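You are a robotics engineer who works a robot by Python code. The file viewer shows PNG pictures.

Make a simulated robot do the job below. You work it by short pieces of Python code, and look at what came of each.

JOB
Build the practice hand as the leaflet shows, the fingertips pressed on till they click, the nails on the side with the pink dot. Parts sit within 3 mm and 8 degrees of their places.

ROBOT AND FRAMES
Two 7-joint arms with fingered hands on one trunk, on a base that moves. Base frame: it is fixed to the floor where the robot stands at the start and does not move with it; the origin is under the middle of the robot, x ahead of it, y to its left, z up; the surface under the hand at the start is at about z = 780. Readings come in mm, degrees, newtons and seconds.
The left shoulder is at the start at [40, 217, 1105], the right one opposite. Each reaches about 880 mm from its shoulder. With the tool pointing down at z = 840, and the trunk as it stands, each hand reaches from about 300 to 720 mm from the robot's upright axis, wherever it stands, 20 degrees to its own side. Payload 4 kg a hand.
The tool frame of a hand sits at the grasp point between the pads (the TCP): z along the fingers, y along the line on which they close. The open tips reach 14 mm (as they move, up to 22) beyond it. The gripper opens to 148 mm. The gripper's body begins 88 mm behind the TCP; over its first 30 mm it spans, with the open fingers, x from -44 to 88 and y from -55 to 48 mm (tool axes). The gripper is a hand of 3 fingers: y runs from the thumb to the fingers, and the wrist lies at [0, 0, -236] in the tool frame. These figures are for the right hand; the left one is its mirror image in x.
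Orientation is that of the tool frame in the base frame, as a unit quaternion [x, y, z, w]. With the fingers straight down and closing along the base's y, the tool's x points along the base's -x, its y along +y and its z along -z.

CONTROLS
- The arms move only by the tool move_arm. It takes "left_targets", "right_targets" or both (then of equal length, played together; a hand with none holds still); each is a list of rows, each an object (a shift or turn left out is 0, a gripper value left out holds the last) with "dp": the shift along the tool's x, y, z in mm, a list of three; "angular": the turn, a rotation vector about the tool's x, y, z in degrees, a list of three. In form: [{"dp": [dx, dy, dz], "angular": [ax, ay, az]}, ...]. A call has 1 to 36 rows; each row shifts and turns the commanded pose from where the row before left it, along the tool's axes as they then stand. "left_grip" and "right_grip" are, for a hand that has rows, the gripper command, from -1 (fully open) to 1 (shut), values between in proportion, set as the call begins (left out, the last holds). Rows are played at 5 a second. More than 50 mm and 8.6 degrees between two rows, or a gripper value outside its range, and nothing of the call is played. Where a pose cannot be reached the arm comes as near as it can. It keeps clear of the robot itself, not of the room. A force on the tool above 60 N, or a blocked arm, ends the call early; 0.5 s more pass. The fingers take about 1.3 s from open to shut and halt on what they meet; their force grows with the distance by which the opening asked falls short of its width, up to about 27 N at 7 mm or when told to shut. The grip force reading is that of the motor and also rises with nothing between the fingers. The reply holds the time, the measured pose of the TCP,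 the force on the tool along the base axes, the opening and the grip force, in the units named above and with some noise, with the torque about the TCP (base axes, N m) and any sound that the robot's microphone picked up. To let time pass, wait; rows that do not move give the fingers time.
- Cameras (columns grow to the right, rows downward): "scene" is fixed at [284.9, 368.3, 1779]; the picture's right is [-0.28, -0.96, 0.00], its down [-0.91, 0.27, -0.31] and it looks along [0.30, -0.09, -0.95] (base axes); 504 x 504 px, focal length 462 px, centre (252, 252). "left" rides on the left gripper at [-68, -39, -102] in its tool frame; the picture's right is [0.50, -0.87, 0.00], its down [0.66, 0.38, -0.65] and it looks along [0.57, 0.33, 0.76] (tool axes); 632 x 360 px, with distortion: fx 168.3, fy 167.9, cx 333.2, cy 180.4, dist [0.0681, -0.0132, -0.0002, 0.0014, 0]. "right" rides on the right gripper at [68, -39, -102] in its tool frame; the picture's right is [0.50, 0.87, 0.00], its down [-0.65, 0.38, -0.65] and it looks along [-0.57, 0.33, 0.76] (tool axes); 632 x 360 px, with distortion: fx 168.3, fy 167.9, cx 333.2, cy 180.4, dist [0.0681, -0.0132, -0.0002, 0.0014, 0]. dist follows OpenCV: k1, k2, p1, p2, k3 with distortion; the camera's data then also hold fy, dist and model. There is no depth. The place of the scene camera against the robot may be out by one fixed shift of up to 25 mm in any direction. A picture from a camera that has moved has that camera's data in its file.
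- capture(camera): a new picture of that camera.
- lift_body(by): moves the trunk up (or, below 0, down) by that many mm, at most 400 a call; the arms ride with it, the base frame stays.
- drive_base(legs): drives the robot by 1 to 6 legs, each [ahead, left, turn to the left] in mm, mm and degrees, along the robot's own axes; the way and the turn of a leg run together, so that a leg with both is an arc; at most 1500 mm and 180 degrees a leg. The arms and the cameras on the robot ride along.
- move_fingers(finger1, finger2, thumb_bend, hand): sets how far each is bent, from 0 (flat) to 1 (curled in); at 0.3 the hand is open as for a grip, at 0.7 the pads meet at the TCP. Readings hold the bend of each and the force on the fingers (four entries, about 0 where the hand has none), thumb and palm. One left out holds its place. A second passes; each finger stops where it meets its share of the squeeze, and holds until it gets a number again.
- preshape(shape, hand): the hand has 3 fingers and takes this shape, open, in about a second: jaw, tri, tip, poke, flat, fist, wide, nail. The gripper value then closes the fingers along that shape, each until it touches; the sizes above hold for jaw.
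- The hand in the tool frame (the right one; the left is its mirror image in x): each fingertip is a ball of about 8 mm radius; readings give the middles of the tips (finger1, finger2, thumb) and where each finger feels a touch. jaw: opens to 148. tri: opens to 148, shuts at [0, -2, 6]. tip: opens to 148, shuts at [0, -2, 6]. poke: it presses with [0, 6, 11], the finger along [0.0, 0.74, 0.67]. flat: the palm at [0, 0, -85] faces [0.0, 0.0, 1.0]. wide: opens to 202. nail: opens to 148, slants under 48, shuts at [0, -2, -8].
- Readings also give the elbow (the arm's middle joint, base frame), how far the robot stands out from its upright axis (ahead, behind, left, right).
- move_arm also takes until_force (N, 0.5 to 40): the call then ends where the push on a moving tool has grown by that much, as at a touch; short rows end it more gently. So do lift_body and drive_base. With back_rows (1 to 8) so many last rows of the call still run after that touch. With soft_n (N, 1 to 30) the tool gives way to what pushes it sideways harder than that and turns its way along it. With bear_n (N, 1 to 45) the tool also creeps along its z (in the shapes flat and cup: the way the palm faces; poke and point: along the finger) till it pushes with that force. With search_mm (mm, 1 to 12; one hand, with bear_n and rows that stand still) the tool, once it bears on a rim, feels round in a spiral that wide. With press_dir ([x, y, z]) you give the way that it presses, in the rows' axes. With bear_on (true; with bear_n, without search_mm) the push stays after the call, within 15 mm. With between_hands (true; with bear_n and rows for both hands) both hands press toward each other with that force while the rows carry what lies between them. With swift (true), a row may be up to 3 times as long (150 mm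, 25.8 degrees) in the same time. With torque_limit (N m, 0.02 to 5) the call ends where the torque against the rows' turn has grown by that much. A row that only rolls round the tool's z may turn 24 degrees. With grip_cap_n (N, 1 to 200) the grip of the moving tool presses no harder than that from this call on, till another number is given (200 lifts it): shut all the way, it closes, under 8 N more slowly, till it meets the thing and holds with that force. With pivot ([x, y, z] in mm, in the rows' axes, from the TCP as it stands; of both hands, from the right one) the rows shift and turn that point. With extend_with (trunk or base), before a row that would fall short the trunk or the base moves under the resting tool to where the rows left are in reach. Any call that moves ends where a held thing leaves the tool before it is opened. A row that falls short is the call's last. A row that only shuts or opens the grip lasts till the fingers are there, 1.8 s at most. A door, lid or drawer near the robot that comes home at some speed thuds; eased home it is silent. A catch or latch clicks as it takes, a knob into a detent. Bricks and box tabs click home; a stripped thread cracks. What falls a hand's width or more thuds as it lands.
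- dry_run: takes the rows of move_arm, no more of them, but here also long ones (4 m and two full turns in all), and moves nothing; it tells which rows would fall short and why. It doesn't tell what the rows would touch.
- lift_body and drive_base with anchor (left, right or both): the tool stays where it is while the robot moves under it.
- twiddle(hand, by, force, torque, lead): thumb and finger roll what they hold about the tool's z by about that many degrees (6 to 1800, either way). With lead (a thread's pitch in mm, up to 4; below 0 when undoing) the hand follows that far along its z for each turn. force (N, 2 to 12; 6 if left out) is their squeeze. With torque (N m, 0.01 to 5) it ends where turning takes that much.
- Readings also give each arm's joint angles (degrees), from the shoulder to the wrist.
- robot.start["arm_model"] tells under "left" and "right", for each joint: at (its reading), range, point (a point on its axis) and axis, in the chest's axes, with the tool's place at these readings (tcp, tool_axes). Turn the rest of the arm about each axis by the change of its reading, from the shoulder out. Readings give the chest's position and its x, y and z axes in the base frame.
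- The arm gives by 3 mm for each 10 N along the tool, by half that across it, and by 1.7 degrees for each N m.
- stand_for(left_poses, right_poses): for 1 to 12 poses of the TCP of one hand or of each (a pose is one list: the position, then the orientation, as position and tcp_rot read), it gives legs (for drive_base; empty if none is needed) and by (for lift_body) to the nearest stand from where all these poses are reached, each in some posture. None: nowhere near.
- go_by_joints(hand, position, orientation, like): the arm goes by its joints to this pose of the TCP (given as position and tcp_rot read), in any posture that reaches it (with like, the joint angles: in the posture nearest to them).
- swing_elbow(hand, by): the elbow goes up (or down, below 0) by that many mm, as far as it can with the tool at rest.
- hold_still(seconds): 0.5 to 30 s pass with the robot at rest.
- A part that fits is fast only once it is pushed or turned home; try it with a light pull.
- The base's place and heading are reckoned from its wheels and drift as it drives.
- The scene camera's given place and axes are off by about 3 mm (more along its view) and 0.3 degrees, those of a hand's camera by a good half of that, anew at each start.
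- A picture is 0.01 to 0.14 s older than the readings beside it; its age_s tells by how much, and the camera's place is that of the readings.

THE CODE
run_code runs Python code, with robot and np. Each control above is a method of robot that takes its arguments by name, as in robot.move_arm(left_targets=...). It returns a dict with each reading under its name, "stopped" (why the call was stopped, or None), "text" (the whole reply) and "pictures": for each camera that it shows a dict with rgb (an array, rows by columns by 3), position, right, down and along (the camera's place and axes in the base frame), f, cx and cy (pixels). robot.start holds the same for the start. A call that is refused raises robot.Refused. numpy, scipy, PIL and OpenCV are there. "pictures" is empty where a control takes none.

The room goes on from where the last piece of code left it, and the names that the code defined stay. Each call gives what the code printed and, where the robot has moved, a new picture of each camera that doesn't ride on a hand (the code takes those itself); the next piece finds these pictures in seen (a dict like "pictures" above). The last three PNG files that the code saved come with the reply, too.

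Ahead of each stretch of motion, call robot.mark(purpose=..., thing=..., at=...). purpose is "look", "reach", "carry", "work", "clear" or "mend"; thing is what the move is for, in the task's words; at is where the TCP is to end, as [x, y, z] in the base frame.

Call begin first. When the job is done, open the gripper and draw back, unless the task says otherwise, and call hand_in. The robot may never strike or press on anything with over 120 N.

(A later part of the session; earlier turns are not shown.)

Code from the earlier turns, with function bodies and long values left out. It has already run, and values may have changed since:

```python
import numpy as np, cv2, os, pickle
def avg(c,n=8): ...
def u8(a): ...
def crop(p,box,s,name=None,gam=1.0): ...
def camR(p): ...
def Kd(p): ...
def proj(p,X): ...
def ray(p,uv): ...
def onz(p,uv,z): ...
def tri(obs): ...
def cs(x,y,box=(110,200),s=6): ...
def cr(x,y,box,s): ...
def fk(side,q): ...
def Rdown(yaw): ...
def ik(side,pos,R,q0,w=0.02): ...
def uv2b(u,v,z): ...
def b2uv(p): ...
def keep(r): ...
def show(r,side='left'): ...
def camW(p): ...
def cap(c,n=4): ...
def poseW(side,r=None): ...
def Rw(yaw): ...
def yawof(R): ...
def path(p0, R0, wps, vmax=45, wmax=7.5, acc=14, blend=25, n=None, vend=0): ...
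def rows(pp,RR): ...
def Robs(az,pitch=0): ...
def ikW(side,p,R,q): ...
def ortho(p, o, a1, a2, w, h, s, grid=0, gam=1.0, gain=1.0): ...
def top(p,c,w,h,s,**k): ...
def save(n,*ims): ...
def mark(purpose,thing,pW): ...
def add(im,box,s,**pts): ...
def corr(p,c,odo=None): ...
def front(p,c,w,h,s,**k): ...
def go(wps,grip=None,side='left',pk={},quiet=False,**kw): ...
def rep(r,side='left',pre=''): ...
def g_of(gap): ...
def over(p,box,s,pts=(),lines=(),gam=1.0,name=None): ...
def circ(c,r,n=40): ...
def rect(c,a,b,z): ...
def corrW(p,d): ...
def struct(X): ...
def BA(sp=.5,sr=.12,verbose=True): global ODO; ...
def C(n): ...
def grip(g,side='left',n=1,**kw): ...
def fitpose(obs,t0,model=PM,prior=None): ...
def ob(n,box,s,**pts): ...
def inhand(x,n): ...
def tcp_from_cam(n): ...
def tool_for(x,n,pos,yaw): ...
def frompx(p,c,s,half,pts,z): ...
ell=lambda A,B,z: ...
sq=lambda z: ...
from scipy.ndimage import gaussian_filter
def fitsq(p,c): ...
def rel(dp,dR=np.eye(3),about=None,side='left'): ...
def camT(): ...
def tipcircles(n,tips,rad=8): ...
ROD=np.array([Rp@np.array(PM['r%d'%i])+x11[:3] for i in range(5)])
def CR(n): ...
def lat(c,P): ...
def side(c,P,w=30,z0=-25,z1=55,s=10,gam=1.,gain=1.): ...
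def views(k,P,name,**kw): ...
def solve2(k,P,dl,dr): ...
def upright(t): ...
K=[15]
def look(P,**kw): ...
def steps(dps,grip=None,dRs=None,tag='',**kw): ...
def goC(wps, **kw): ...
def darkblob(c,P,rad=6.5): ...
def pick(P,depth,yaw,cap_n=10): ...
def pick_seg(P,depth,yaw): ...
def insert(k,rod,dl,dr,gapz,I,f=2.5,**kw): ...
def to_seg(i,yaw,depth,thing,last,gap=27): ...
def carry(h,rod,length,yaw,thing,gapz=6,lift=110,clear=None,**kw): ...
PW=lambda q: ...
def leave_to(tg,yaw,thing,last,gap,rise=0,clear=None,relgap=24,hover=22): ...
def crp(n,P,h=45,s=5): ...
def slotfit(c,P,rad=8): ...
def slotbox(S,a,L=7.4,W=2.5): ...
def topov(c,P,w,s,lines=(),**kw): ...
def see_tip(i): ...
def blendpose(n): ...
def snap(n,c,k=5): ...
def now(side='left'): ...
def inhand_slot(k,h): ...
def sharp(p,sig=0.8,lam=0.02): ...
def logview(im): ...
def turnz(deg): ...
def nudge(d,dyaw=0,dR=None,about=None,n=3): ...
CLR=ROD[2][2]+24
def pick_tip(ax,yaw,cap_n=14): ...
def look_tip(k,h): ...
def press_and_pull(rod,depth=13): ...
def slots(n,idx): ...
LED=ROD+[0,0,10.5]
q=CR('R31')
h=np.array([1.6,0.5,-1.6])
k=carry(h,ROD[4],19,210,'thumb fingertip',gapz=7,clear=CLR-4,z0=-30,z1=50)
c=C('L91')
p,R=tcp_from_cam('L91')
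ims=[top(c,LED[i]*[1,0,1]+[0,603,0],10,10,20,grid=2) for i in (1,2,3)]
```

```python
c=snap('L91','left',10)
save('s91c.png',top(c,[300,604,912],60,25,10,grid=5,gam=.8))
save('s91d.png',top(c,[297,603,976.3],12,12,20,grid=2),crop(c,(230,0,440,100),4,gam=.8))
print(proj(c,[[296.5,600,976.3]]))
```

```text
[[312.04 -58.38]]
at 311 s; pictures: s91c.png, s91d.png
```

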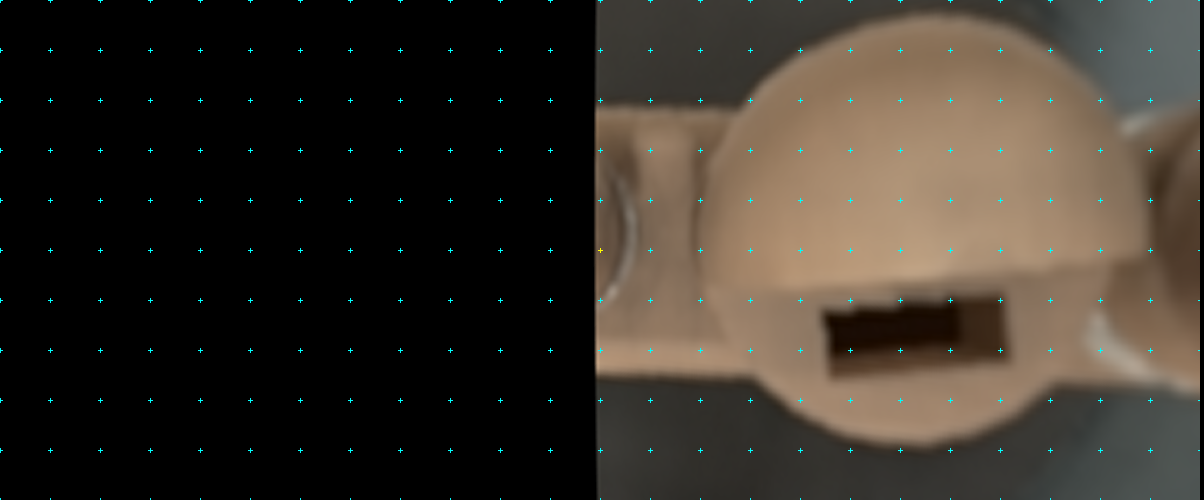

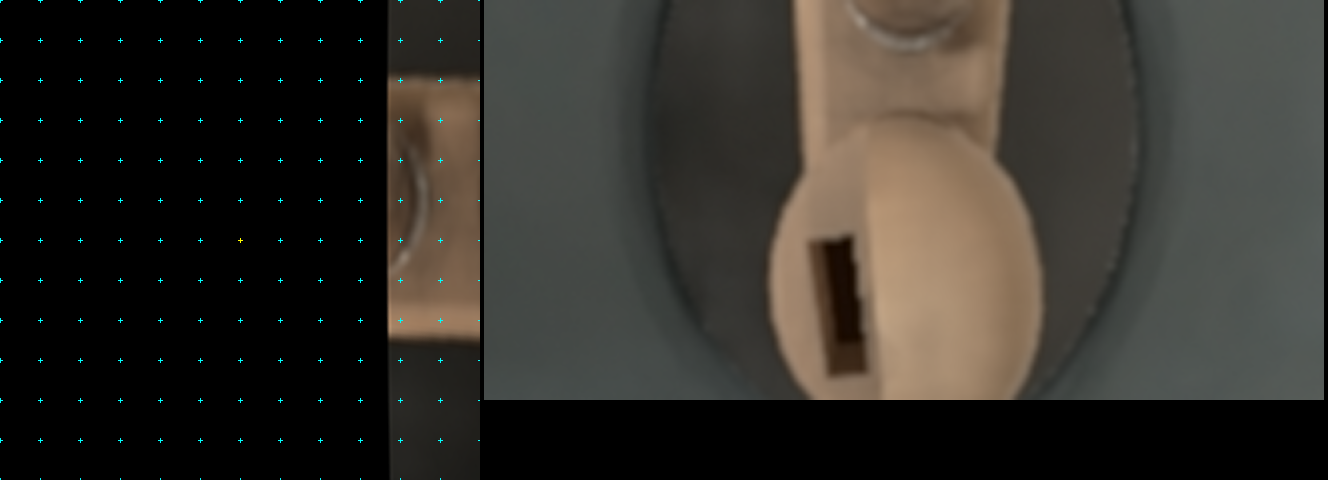

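```python
def edgefit(c,P,half=2.8,rad=3.0,s=20,show=None):
    # front edge of a slot (dark behind, bright in front), P near the slot's middle on the ledge plane
    im=top(c,P,half+2,rad,s).astype(float).mean(2); g=gaussian_filter(im,(1.5,3)); d=np.gradient(g,axis=0)
    xs=np.arange(int(2*s),int((2*half+2)*s),4); ys=[]
    for x in xs:
        col=d[int(rad*s):,x]; i=np.argmax(col); lo,hi=max(0,i-8),i+9; w=np.clip(col[lo:hi]-.4*col[i],0,None); ys.append(int(rad*s)+(w*np.arange(lo,lo+len(w))).sum()/w.sum())
    X=(xs+.5)/s-half-2; Y=rad-(np.array(ys)+.5)/s; A=np.polyfit(X,Y,1)
    return np.degrees(np.arctan(A[0])),P[1]+A[1],np.std(Y-np.polyval(A,X))
c=C('L91')
for P in ([318.4,600.4,985.2],[340.6,599.6,994.1],[363.8,599.6,985.2]): print(edgefit(c,np.array(P)))
save('s91e.png',*[top(c,np.array(P),6,6,36,gam=.6) for P in ([318.4,600.7,985.2],[340.6,600,994.1],[363.8,600,985.2])])
```

```text
(np.float64(6.197457492695983), np.float64(599.1616404342288), np.float64(0.01453462295653771))
(np.float64(8.049295695041279), np.float64(598.7038801872137), np.float64(0.033045132041529764))
(np.float64(-23.145625659639084), np.float64(598.1276633851368), np.float64(0.4697379233219945))
at 311 s; pictures: s91e.png
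```

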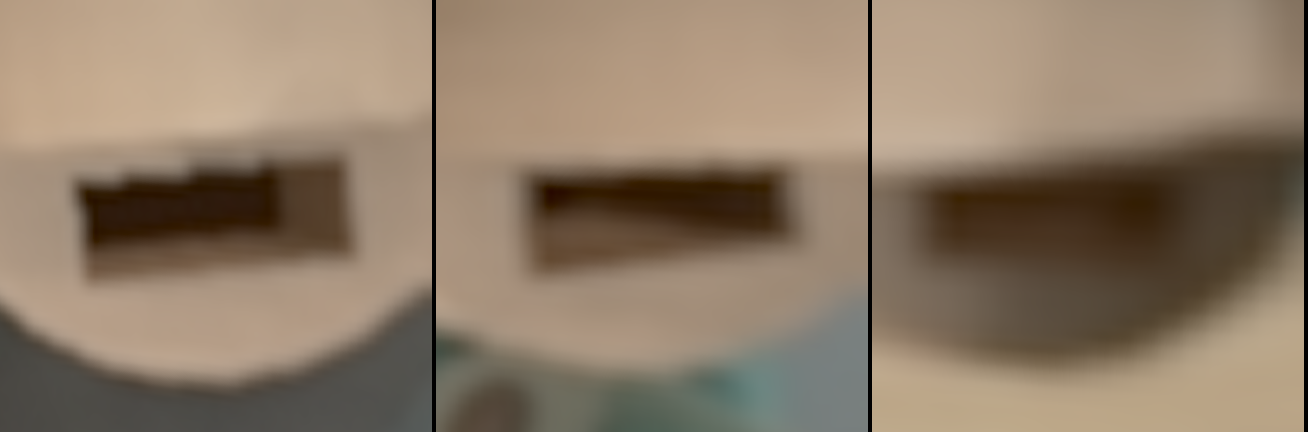

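```python
mark('carry','thumb fingertip',now()[0]+[-.4,-1.2,-10])
r=steps([[-.2,-.6,-2.5],[-.2,-.6,-2.5],[0,0,-2.5],[0,0,-2.5]],until_force=2.5); k=look(ROD[4],z0=-30,z1=50)
c=C('L%d'%k); p,R=tcp_from_cam('L%d'%k); print('held',p+R@h)
for i in (1,2): print(i,slotfit(c,LED[i]*[1,0,1]+[0,599.5,0]))
```

```text
cmd [ -0.4  -1.2 -10. ] got [-0.75 -0.36 -9.17] camtcp [389.28 603.63 926.49] | t 311.9 stop None pos [388.65 603.56 926.3 ] yaw 210.2 F [-0.06  0.13  0.7 ] gap 15.3 gf 14.0 ff [10.6, 14.6, 0.0, 0.1, 10.6, 0.0]
    >> left_touch: [[-5.0, 5.4, 4.2], [8.3, 5.6, 5.0], [0.2, -7.4, 5.1]]
latL [-0.01 -1.    0.  ] latR [0.9  0.44 0.  ]
held [390.91 604.   928.09]
1 (array([318.41, 600.65, 985.22]), np.float64(6.527508171817769), array([7.5 , 2.79]))
2 (array([340.99, 600.4 , 994.11]), np.float64(4.002501790917775), array([7.34, 2.44]))
at 312 s; pictures: scene, v92.png
```

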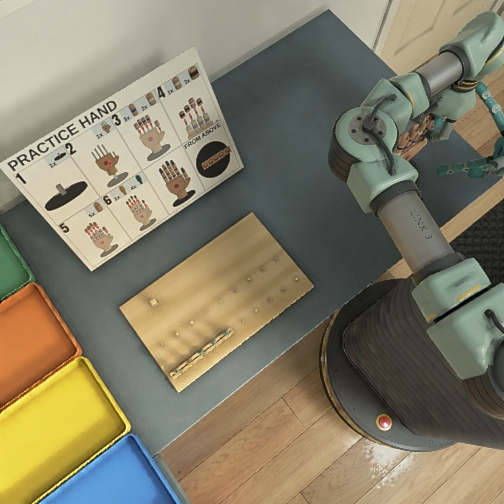

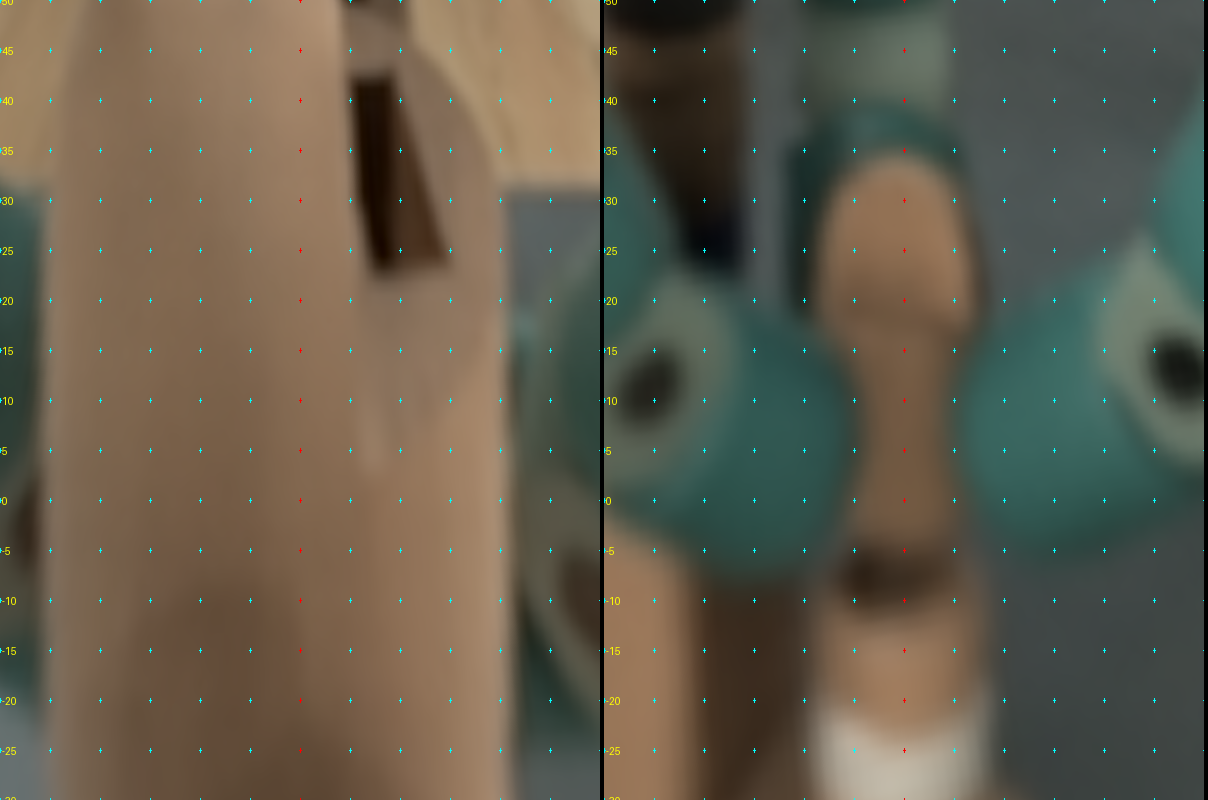

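```python
mark('work','thumb fingertip',now()[0]+[0,0,-8])
ok=press_and_pull(ROD[4],13); print(ok)
save('a%d.png'%K[0],crop(C('L%d'%K[0]),(230,20,440,260),3.4),crop(C('R%d'%K[0]),(250,0,450,200),4))
```

```text
cmd [  0.   0. -13.] got [ 0.67 -0.51 -9.5 ] camtcp [389.94 603.12 916.99] | t 314.1 stop None pos [389.52 602.78 916.5 ] yaw 210.2 F [ 3.1  0.5 11. ] gap 15.7 gf 14.6 ff [11.5, 15.9, 0.1, 0.0, 12.1, 0.1]
    >> left_touch: [[-4.6, 4.8, 5.3], [9.6, 5.9, 5.6], [1.4, -6.6, 5.3]]
    >> heard: snap
up 5.496057845589803
cmd [0.  0.  5.5] got [-1.72 -1.05  1.33] camtcp [388.22 602.07 918.31] | t 315.9 stop None pos [389.7  601.32 917.8 ] yaw 210.2 F [1.98 0.94 1.4 ] gap 15.7 gf 14.0 ff [10.1, 13.7, 0.0, 0.0, 10.8, 0.0]
    >> left_mean force: [0.72, -1.19, 0.94]
    >> left_touch: [[-6.5, 4.7, 5.5], [8.6, 5.0, 4.3], [1.7, -7.5, 4.6]]
    >> right_mean force: [0.11, -0.14, -0.14]
latL [ 0.01 -1.    0.  ] latR [0.9  0.44 0.  ]
risen 1.3269322966349364
True
at 316 s; pictures: scene, v93.png, a93.png
```

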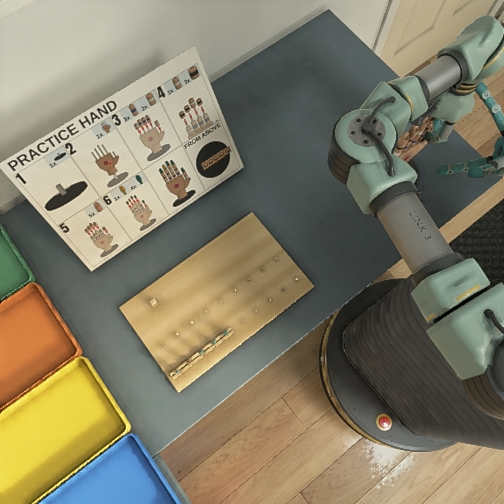

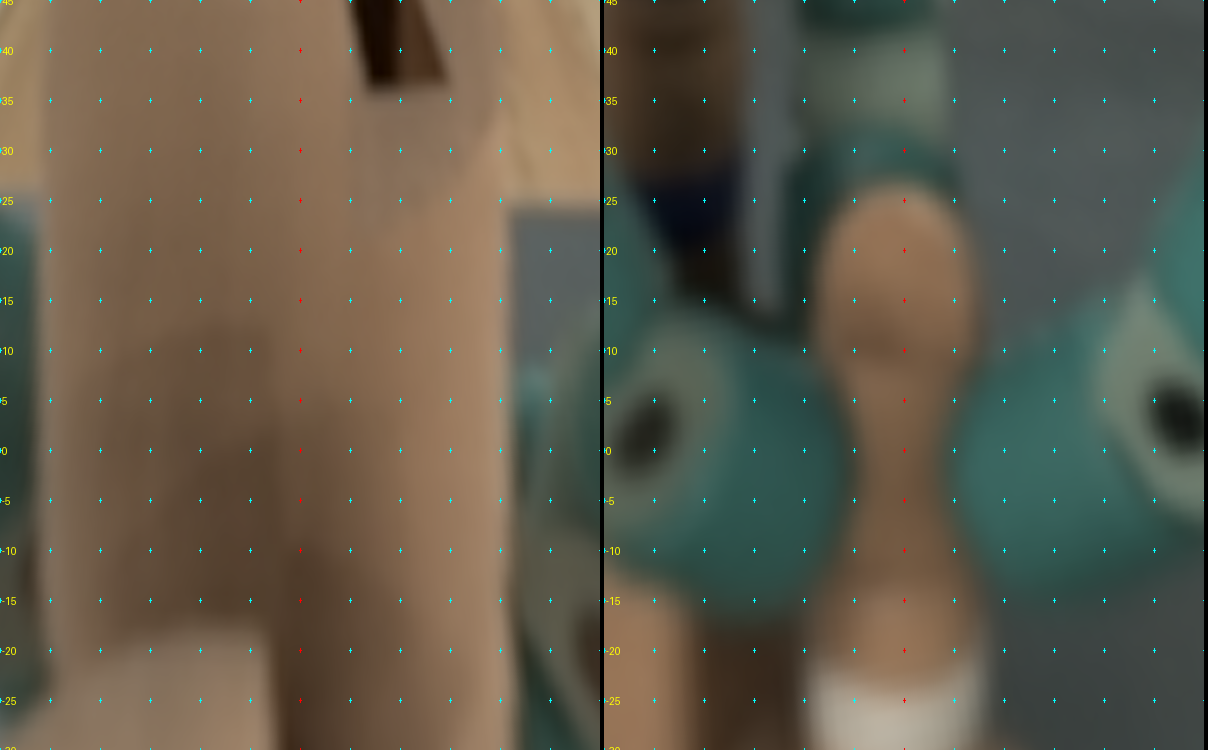

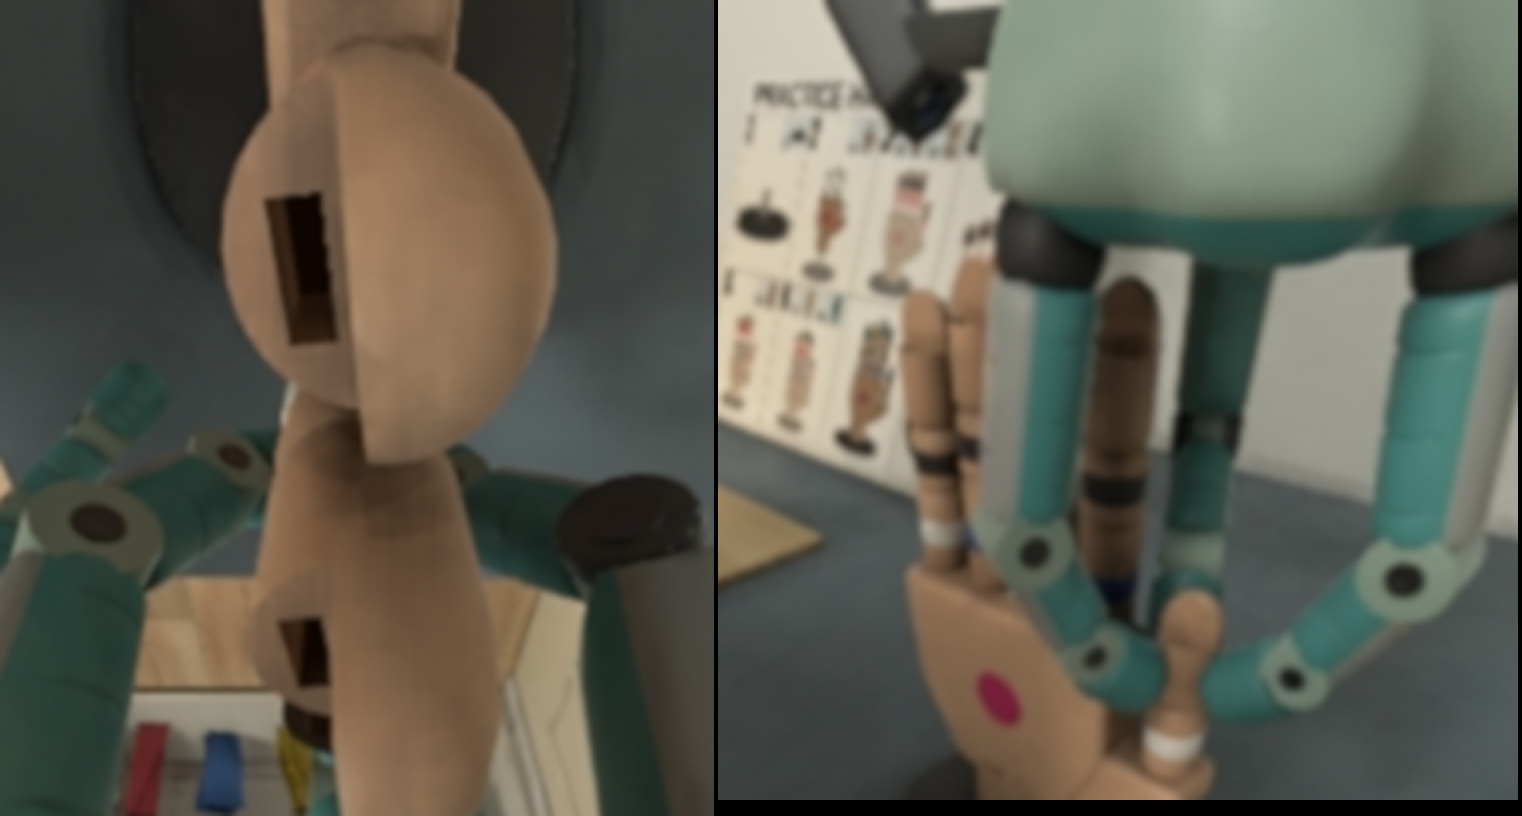

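```python
mark('work','thumb fingertip',now()[0]+[0,0,2])
r=steps([[0,0,1.2]]*3+[[0,0,0]]*2); k=look(ROD[4],z0=-45,z1=45)
c=C('L%d'%k)
for i in (1,2): print(i,slotfit(c,LED[i]*[1,0,1]+[0,599.5,0]))
```

```text
cmd [0.  0.  3.6] got [-0.71  0.89  3.5 ] camtcp [387.51 602.96 921.81] | t 317.5 stop None pos [387.76 603.48 921.  ] yaw 210.3 F [-1.45  0.14 -2.7 ] gap 15.4 gf 14.4 ff [9.8, 12.4, 0.0, 0.0, 10.7, 0.0]
    >> left_mean force: [-0.25, 0.85, -2.74]
    >> left_touch: [[-6.0, 4.0, 4.8], [9.6, 3.6, 6.0], [0.2, -8.1, 5.3]]
    >> right_mean force: [-0.16, -0.13, -0.15]
latL [ 0. -1.  0.] latR [0.9  0.44 0.  ]
1 (array([315.  , 601.29, 985.22]), np.float64(5.307360733270505), array([7.85, 2.87]))
2 (array([339.64, 601.02, 994.11]), np.float64(5.165307506081888), array([8.18, 2.91]))
at 317 s; pictures: scene, v94.png
```

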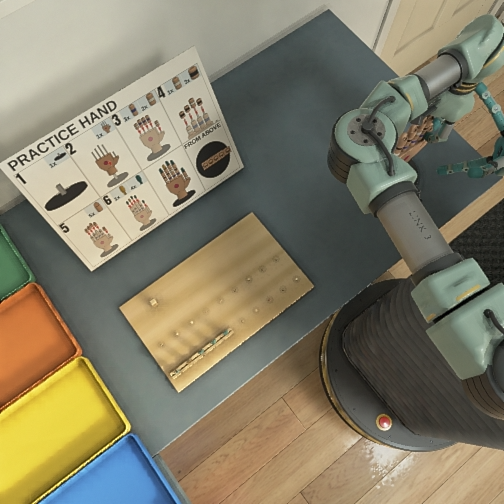

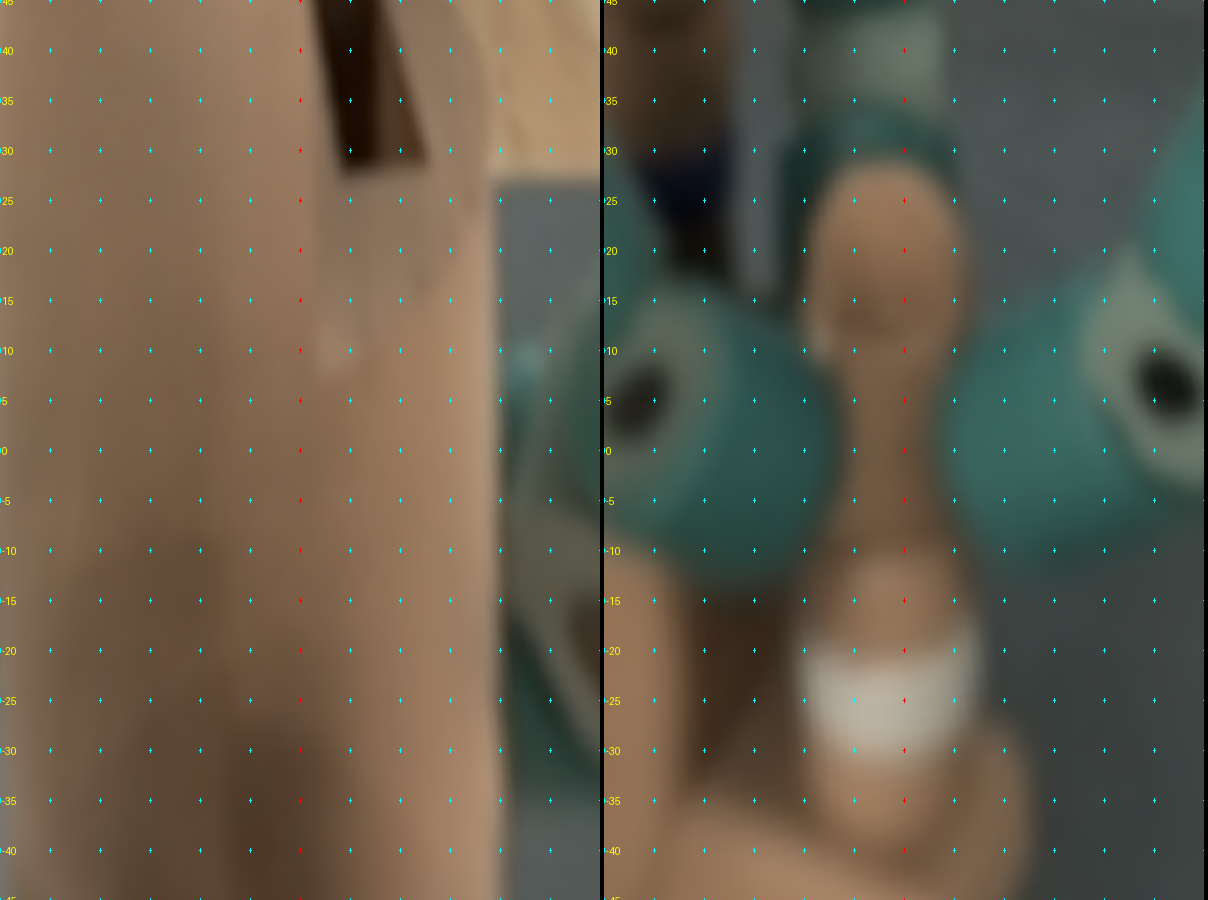

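```python
mark('clear','thumb fingertip',now()[0]+[2,0,14])
r=steps([[1,0,-1.4]]*2+[[0,0,0]])
a,R=now()
r=steps([[0,0,0],[0.7,0,0],[0,0,2],[0,0,5],[0,0,8]],grip=g_of(23))
a,R=now(); tg=np.array([348.8,604,997.]); mark('mend','middle fingertip',tg)
r=goC([(np.array([a[0],a[1],970]),Rw(210),20),(tg,Rw(213))],grip=g_of(58),pk=dict(vmax=20,acc=7),still=1)
k=look(LED[2]*[0,0,1]+[340.6,604,0],z0=-40,z1=40)
c=snap('L%d'%k,'left',12); save('a%d.png'%k,top(sharp(c),[330,603,985],45,15,14))
slots('L%d'%k,range(4))
```

```text
cmd [ 2.   0.  -2.8] got [ 2.44 -0.17 -3.03] camtcp [389.95 602.8  918.78] | t 318.7 stop None pos [389.56 602.87 918.5 ] yaw 210.2 F [-1.36  0.1  -1.4 ] gap 15.5 gf 13.7 ff [10.0, 12.5, 0.0, 0.1, 11.0, 0.0]
    >> left_touch: [[-5.9, 3.6, 4.9], [8.9, 3.8, 4.1], [-0.1, -8.0, 5.1]]
cmd [ 0.7  0.  15. ] got [ 0.21 -0.21 15.41] camtcp [390.16 602.59 934.19] | t 320.8 stop None pos [390.22 602.08 934.  ] yaw 210.2 F [-0.24  0.2   0.9 ] gap 22.8 gf 0.1 ff [0.0, 0.0, 0.0, 0.1, 0.0, 0.1]
camtcp [349.07 604.89 996.1 ] err [ 0.27  0.89 -0.9 ] tilt [ 0.24 -0.05] | t 322.7 stop None pos [348.76 604.33 995.2 ] yaw 212.6 F [ 0.3  -0.87 -0.4 ] gap 58.2 gf 0.1 ff [0.0, 0.1, 0.0, 0.1, 0.0, 0.0]
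latL [ 0.03 -1.    0.  ] latR [0.77 0.64 0.  ]
L95 [(0, array([295.66, 600.54]), 3.9), (1, array([319.25, 600.72]), 6.7), (2, array([340.78, 600.13]), 7.1), (3, array([362.75, 599.9 ]), -1.2)] row -0.5494414833749004
at 323 s; pictures: scene, v95.png, a95.png
```

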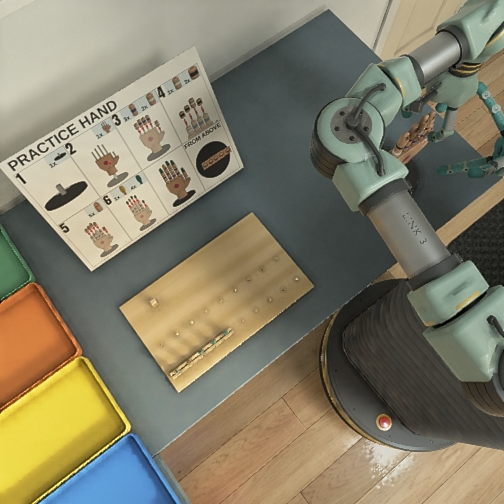

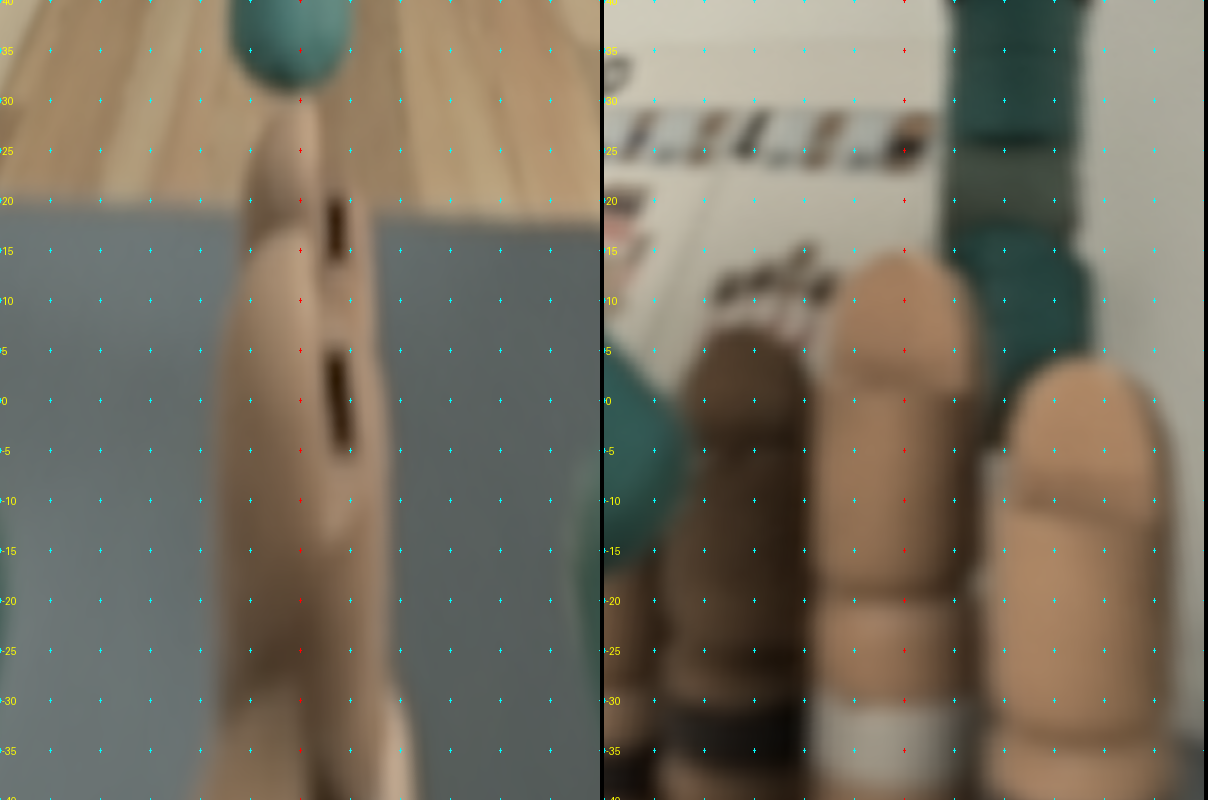

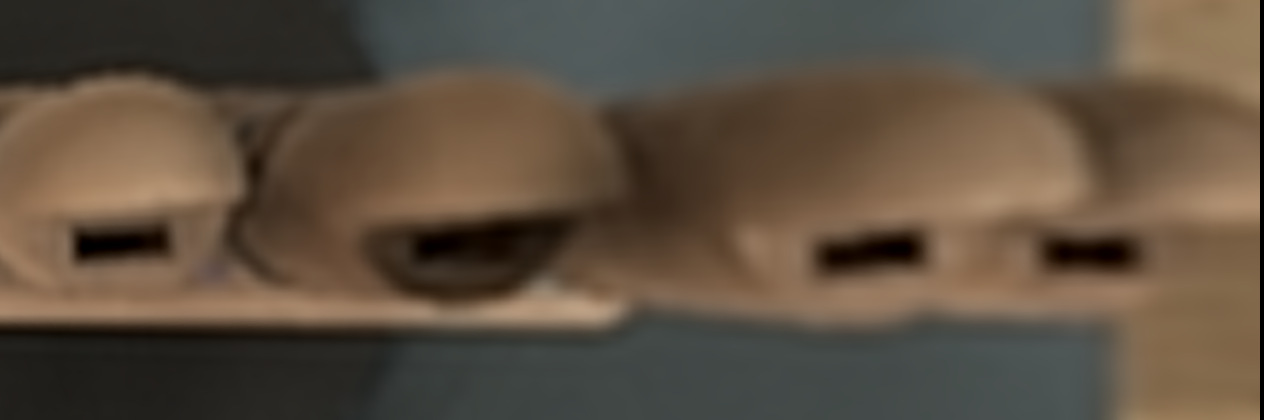

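```python
def pinch2(tmax=3):
    r=keep(robot.move_fingers(finger1=0.70,thumb_bend=0.70,hand='left'))
    for i in range(tmax*2):
        f=r['left_finger forces']
        if min(f[0],f[4])>4: break
        r=keep(robot.hold_still(seconds=0.5))
    rep(r); print(r['left_fingertips'],r['left_bend']); return r
r=pinch2()
K[0]+=1; k=K[0]; c=snap('L%d'%k,'left',10); slots('L%d'%k,range(4)); save('a%d.png'%k,top(sharp(c),[330,603,990],45,25,14))
```

```text
| t 324.6 stop None pos [349.37 606.99 994.9 ] yaw 212.8 F [-0.8   3.43  0.4 ] gap 13.0 gf 5.9 ff [5.5, 0.0, 0.0, 0.0, 7.8, 0.1]
    >> left_mean force: [0.78, 1.31, 0.06]
    >> left_touch: [[-14.9, 9.1, 10.5], -, [-4.1, -3.7, 5.5]]
    >> right_mean force: [-0.19, 0.18, 0.07]
[[-19.3, 13.0, 10.8], [32.9, 18.4, 6.1], [0.3, -6.7, 5.5]] [0.61, 0.54, 0.7]
L96 [(0, array([298.34, 597.09]), 3.4), (1, array([322.19, 596.37]), -4.2), (2, array([335.89, 608.07]), -8.4), (3, array([364.08, 605.05]), -21.9)] row 6.906454354214509
at 325 s; pictures: scene, a96.png
```

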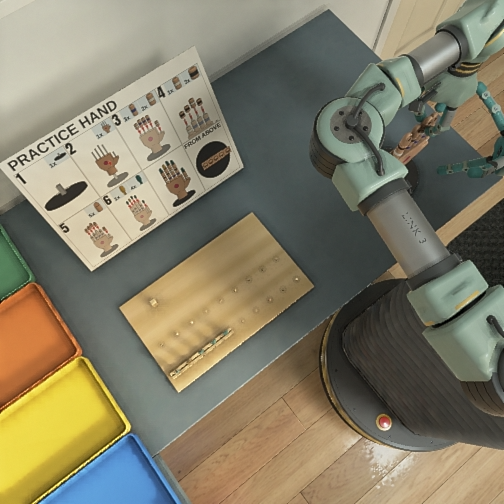

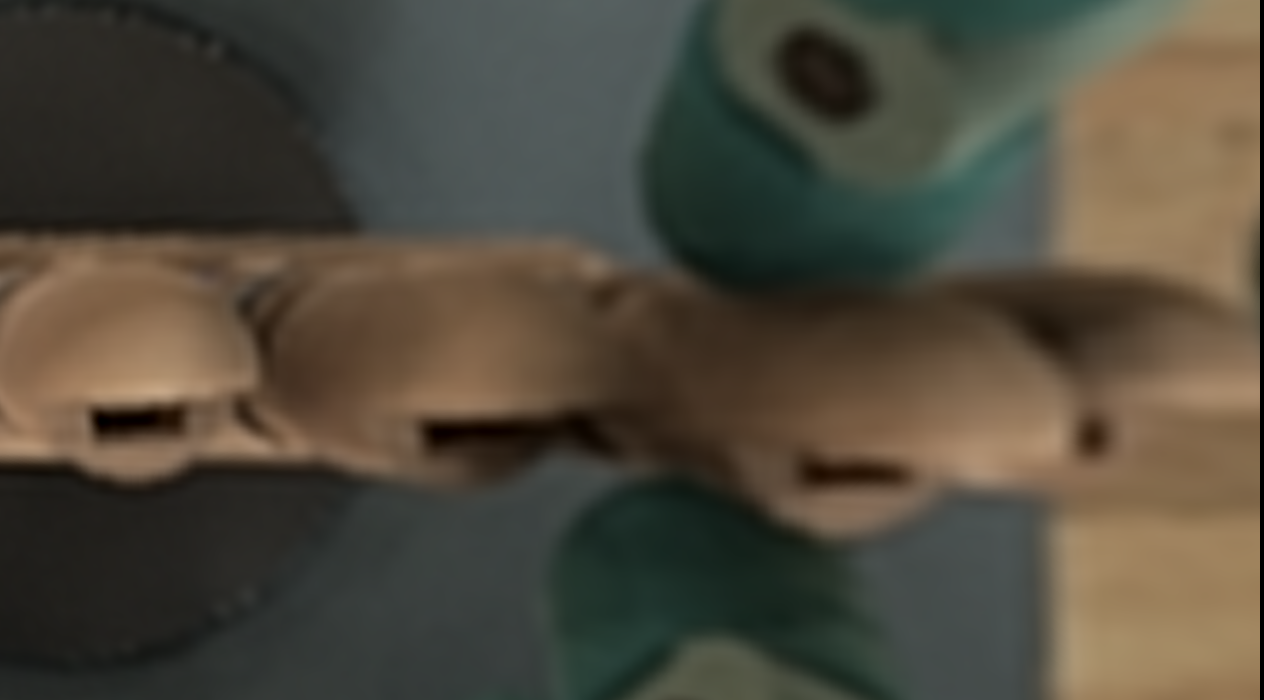

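```python
mark('mend','middle fingertip',now()[0]+[-1,5,0])
r=steps([[-.3,2.2,0]]*3+[[0,0,0]]*2); print(r['left_fingertips'],r['left_bend'],r['left_moment'])
K[0]+=1; k=K[0]; c=snap('L%d'%k,'left',10); slots('L%d'%k,range(4)); save('a%d.png'%k,top(sharp(c),[330,603,990],45,25,14))
q=snap('R%d'%k,'right'); save('b%d.png'%k,crop(C('R95'),(250,20,410,260),3),crop(q,(250,20,410,260),3))
```

```text
cmd [-0.9  6.6  0. ] got [-0.34  4.6   0.04] camtcp [348.44 611.39 995.89] | t 325.7 stop None pos [349.05 611.63 995.8 ] yaw 212.6 F [ 0.8  -0.96 -0.6 ] gap 13.3 gf 6.5 ff [6.5, 0.0, 0.0, 0.0, 5.6, 0.0]
    >> left_mean force: [-0.05, 0.62, -0.24]
    >> left_touch: [[-15.1, 11.1, 10.7], -, [-3.6, -0.5, 4.0]]
    >> right_mean force: [0.02, 0.3, 0.06]
[[-20.0, 15.1, 9.4], [32.9, 18.4, 6.1], [-0.2, -4.1, 3.3]] [0.59, 0.54, 0.72] [-0.04, 0.05, 0.03]
L97 [(0, array([299.44, 599.35]), 3.7), (1, array([322.79, 598.53]), -9.2), (2, array([341.55, 595.53]), 1.3), (3, array([362.89, 606.73]), -15.1)] row 6.630781105955517
at 326 s; pictures: scene, a97.png, b97.png
```

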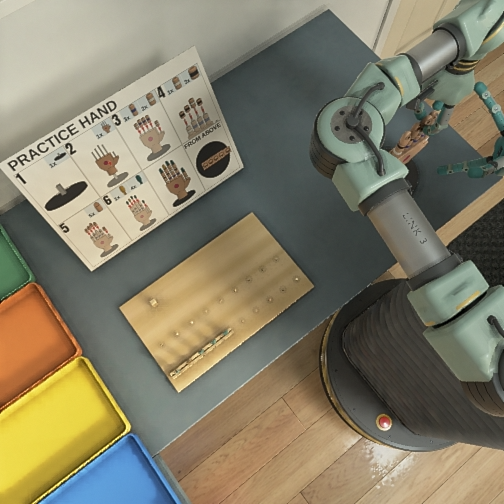

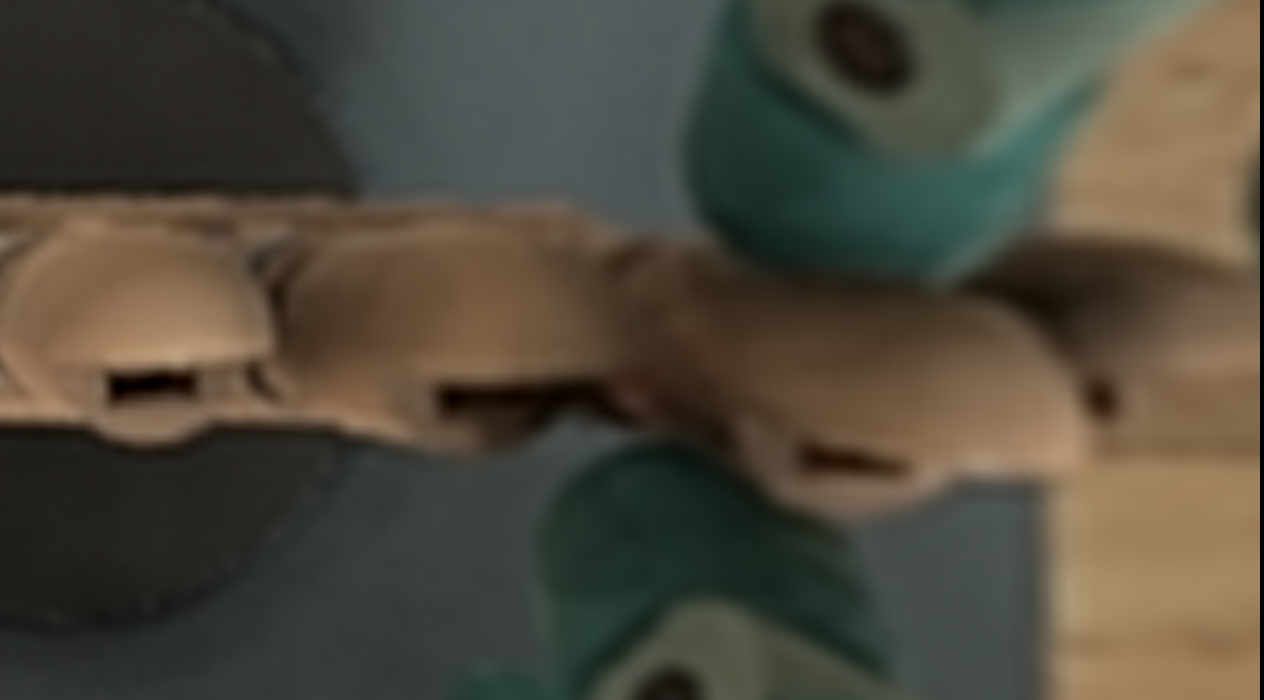

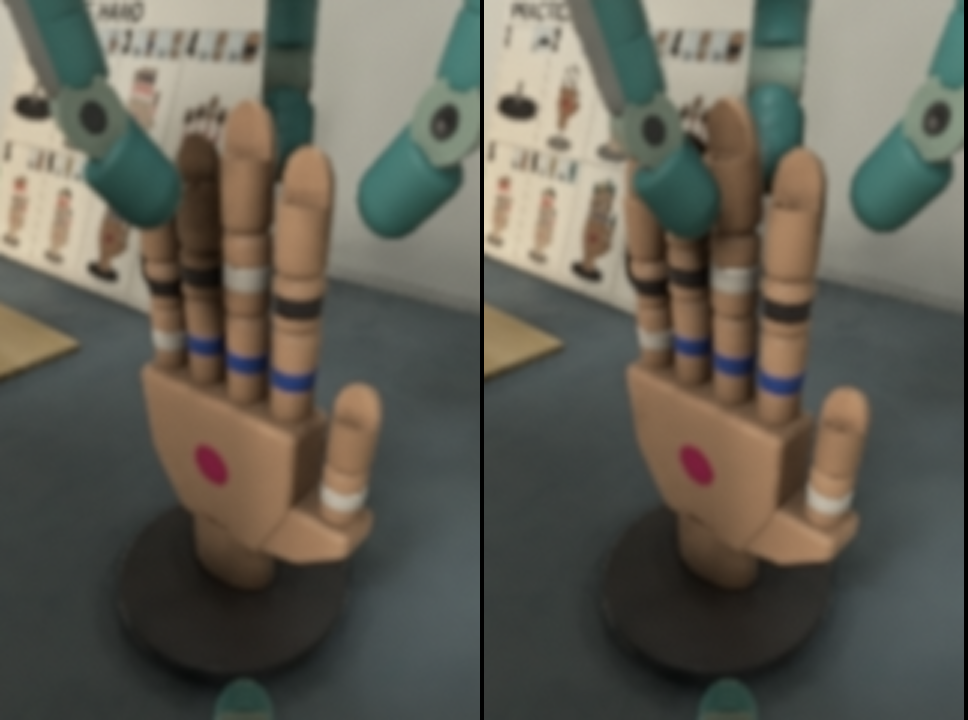

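```python
mark('mend','middle fingertip',now()[0]+[0,-7,0])
r=steps([[0,0,0],[0,0,0],[0,-2,0],[0,-3,0],[0,-3,0],[0,0,0]],grip=g_of(58)); print(r['left_fingertips'],r['left_bend'],r['left_moment'])
K[0]+=1; k=K[0]; c=snap('L%d'%k,'left',10); slots('L%d'%k,range(4)); save('a%d.png'%k,top(sharp(c),[330,603,990],45,25,14))
q=snap('R%d'%k,'right'); save('b%d.png'%k,crop(C('R95'),(270,40,390,160),5),crop(q,(270,40,390,160),5))
```

```text
cmd [ 0 -8  0] got [-0.38 -6.5   1.3 ] camtcp [348.06 604.89 997.2 ] | t 327.5 stop None pos [347.66 604.55 995.9 ] yaw 212.6 F [ 0.37 -0.15 -0.5 ] gap 61.1 gf 0.2 ff [0.0, 0.1, 0.1, 0.0, 0.1, 0.0]
[[-32.0, 19.3, 7.0], [37.8, 20.9, 6.2], [-0.3, -36.3, 6.5]] [0.54, 0.51, 0.54] [-0.01, -0.04, 0.02]
L98 [(0, array([295.54, 601.13]), 2.6), (1, array([318.26, 601.25]), 6.5), (2, array([338.57, 598.04]), -6.0), (3, array([363.7 , 600.84]), 4.3)] row -0.24671968857356905
at 327 s; pictures: scene, a98.png, b98.png
```

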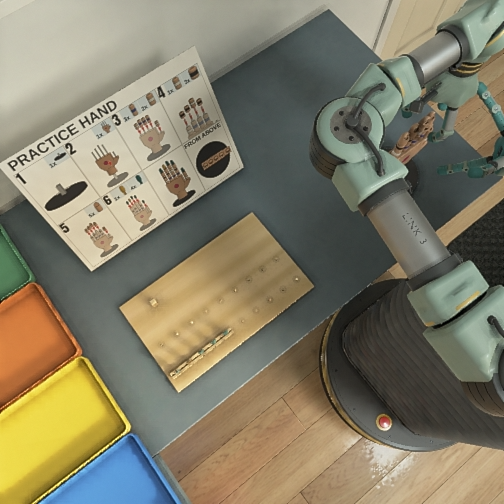

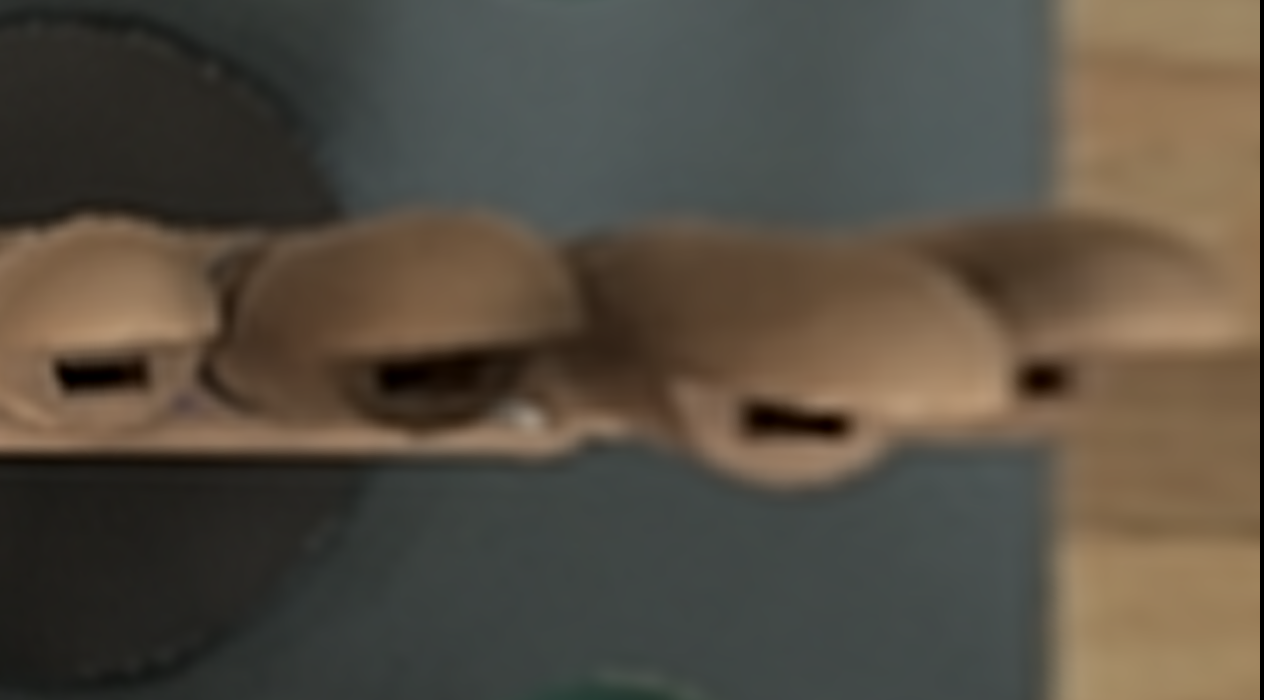

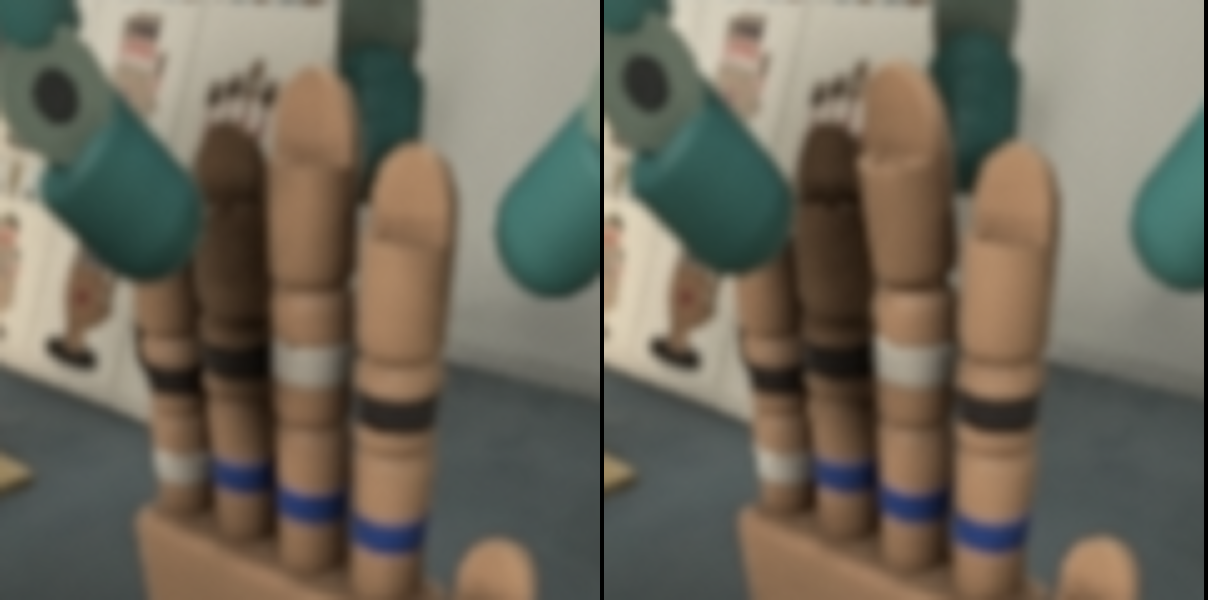

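```python
mark('mend','middle fingertip',[338.5,601.5,1018])
a,R=now()
r=goC([(np.array([346,604,1022.]),None,12),(np.array([338.8,601.6,1035]),Rw(211))],pk=dict(vmax=22,acc=9))
r=steps([[0,0,0],[0,0,0],[0,0,-3],[0,0,-4],[0,0,-3],[0,0,0]],grip=g_of(3),grip_cap_n=10); print(r['left_fingertips'])
k=look(np.array([340.3,604.9,994.1]),z0=-35,z1=45)
```

```text
camtcp [ 339.94  600.59 1035.09] err [ 1.14 -1.01  0.09] tilt [ 0.04 -0.14] | t 329.0 stop None pos [ 340.01  600.14 1034.8 ] yaw 210.9 F [0.29 0.74 0.7 ] gap 57.9 gf 0.2 ff [0.0, 0.1, 0.0, 0.0, 0.0, 0.0]
cmd [  0   0 -10] got [  0.54   0.6  -11.02] camtcp [ 340.47  601.19 1024.07] | t 332.3 stop None pos [ 340.83  600.58 1023.6 ] yaw 211.1 F [-0.04 -0.09  0.5 ] gap 3.2 gf 0.1 ff [0.0, 0.1, 0.0, 0.0, 0.0, 0.1]
[[-7.2, 3.5, 5.6], [7.9, 5.4, 5.8], [0.1, -8.4, 6.1]]
latL [ 0.05 -1.    0.  ] latR [0.77 0.64 0.  ]
at 332 s; pictures: scene, v99.png
```

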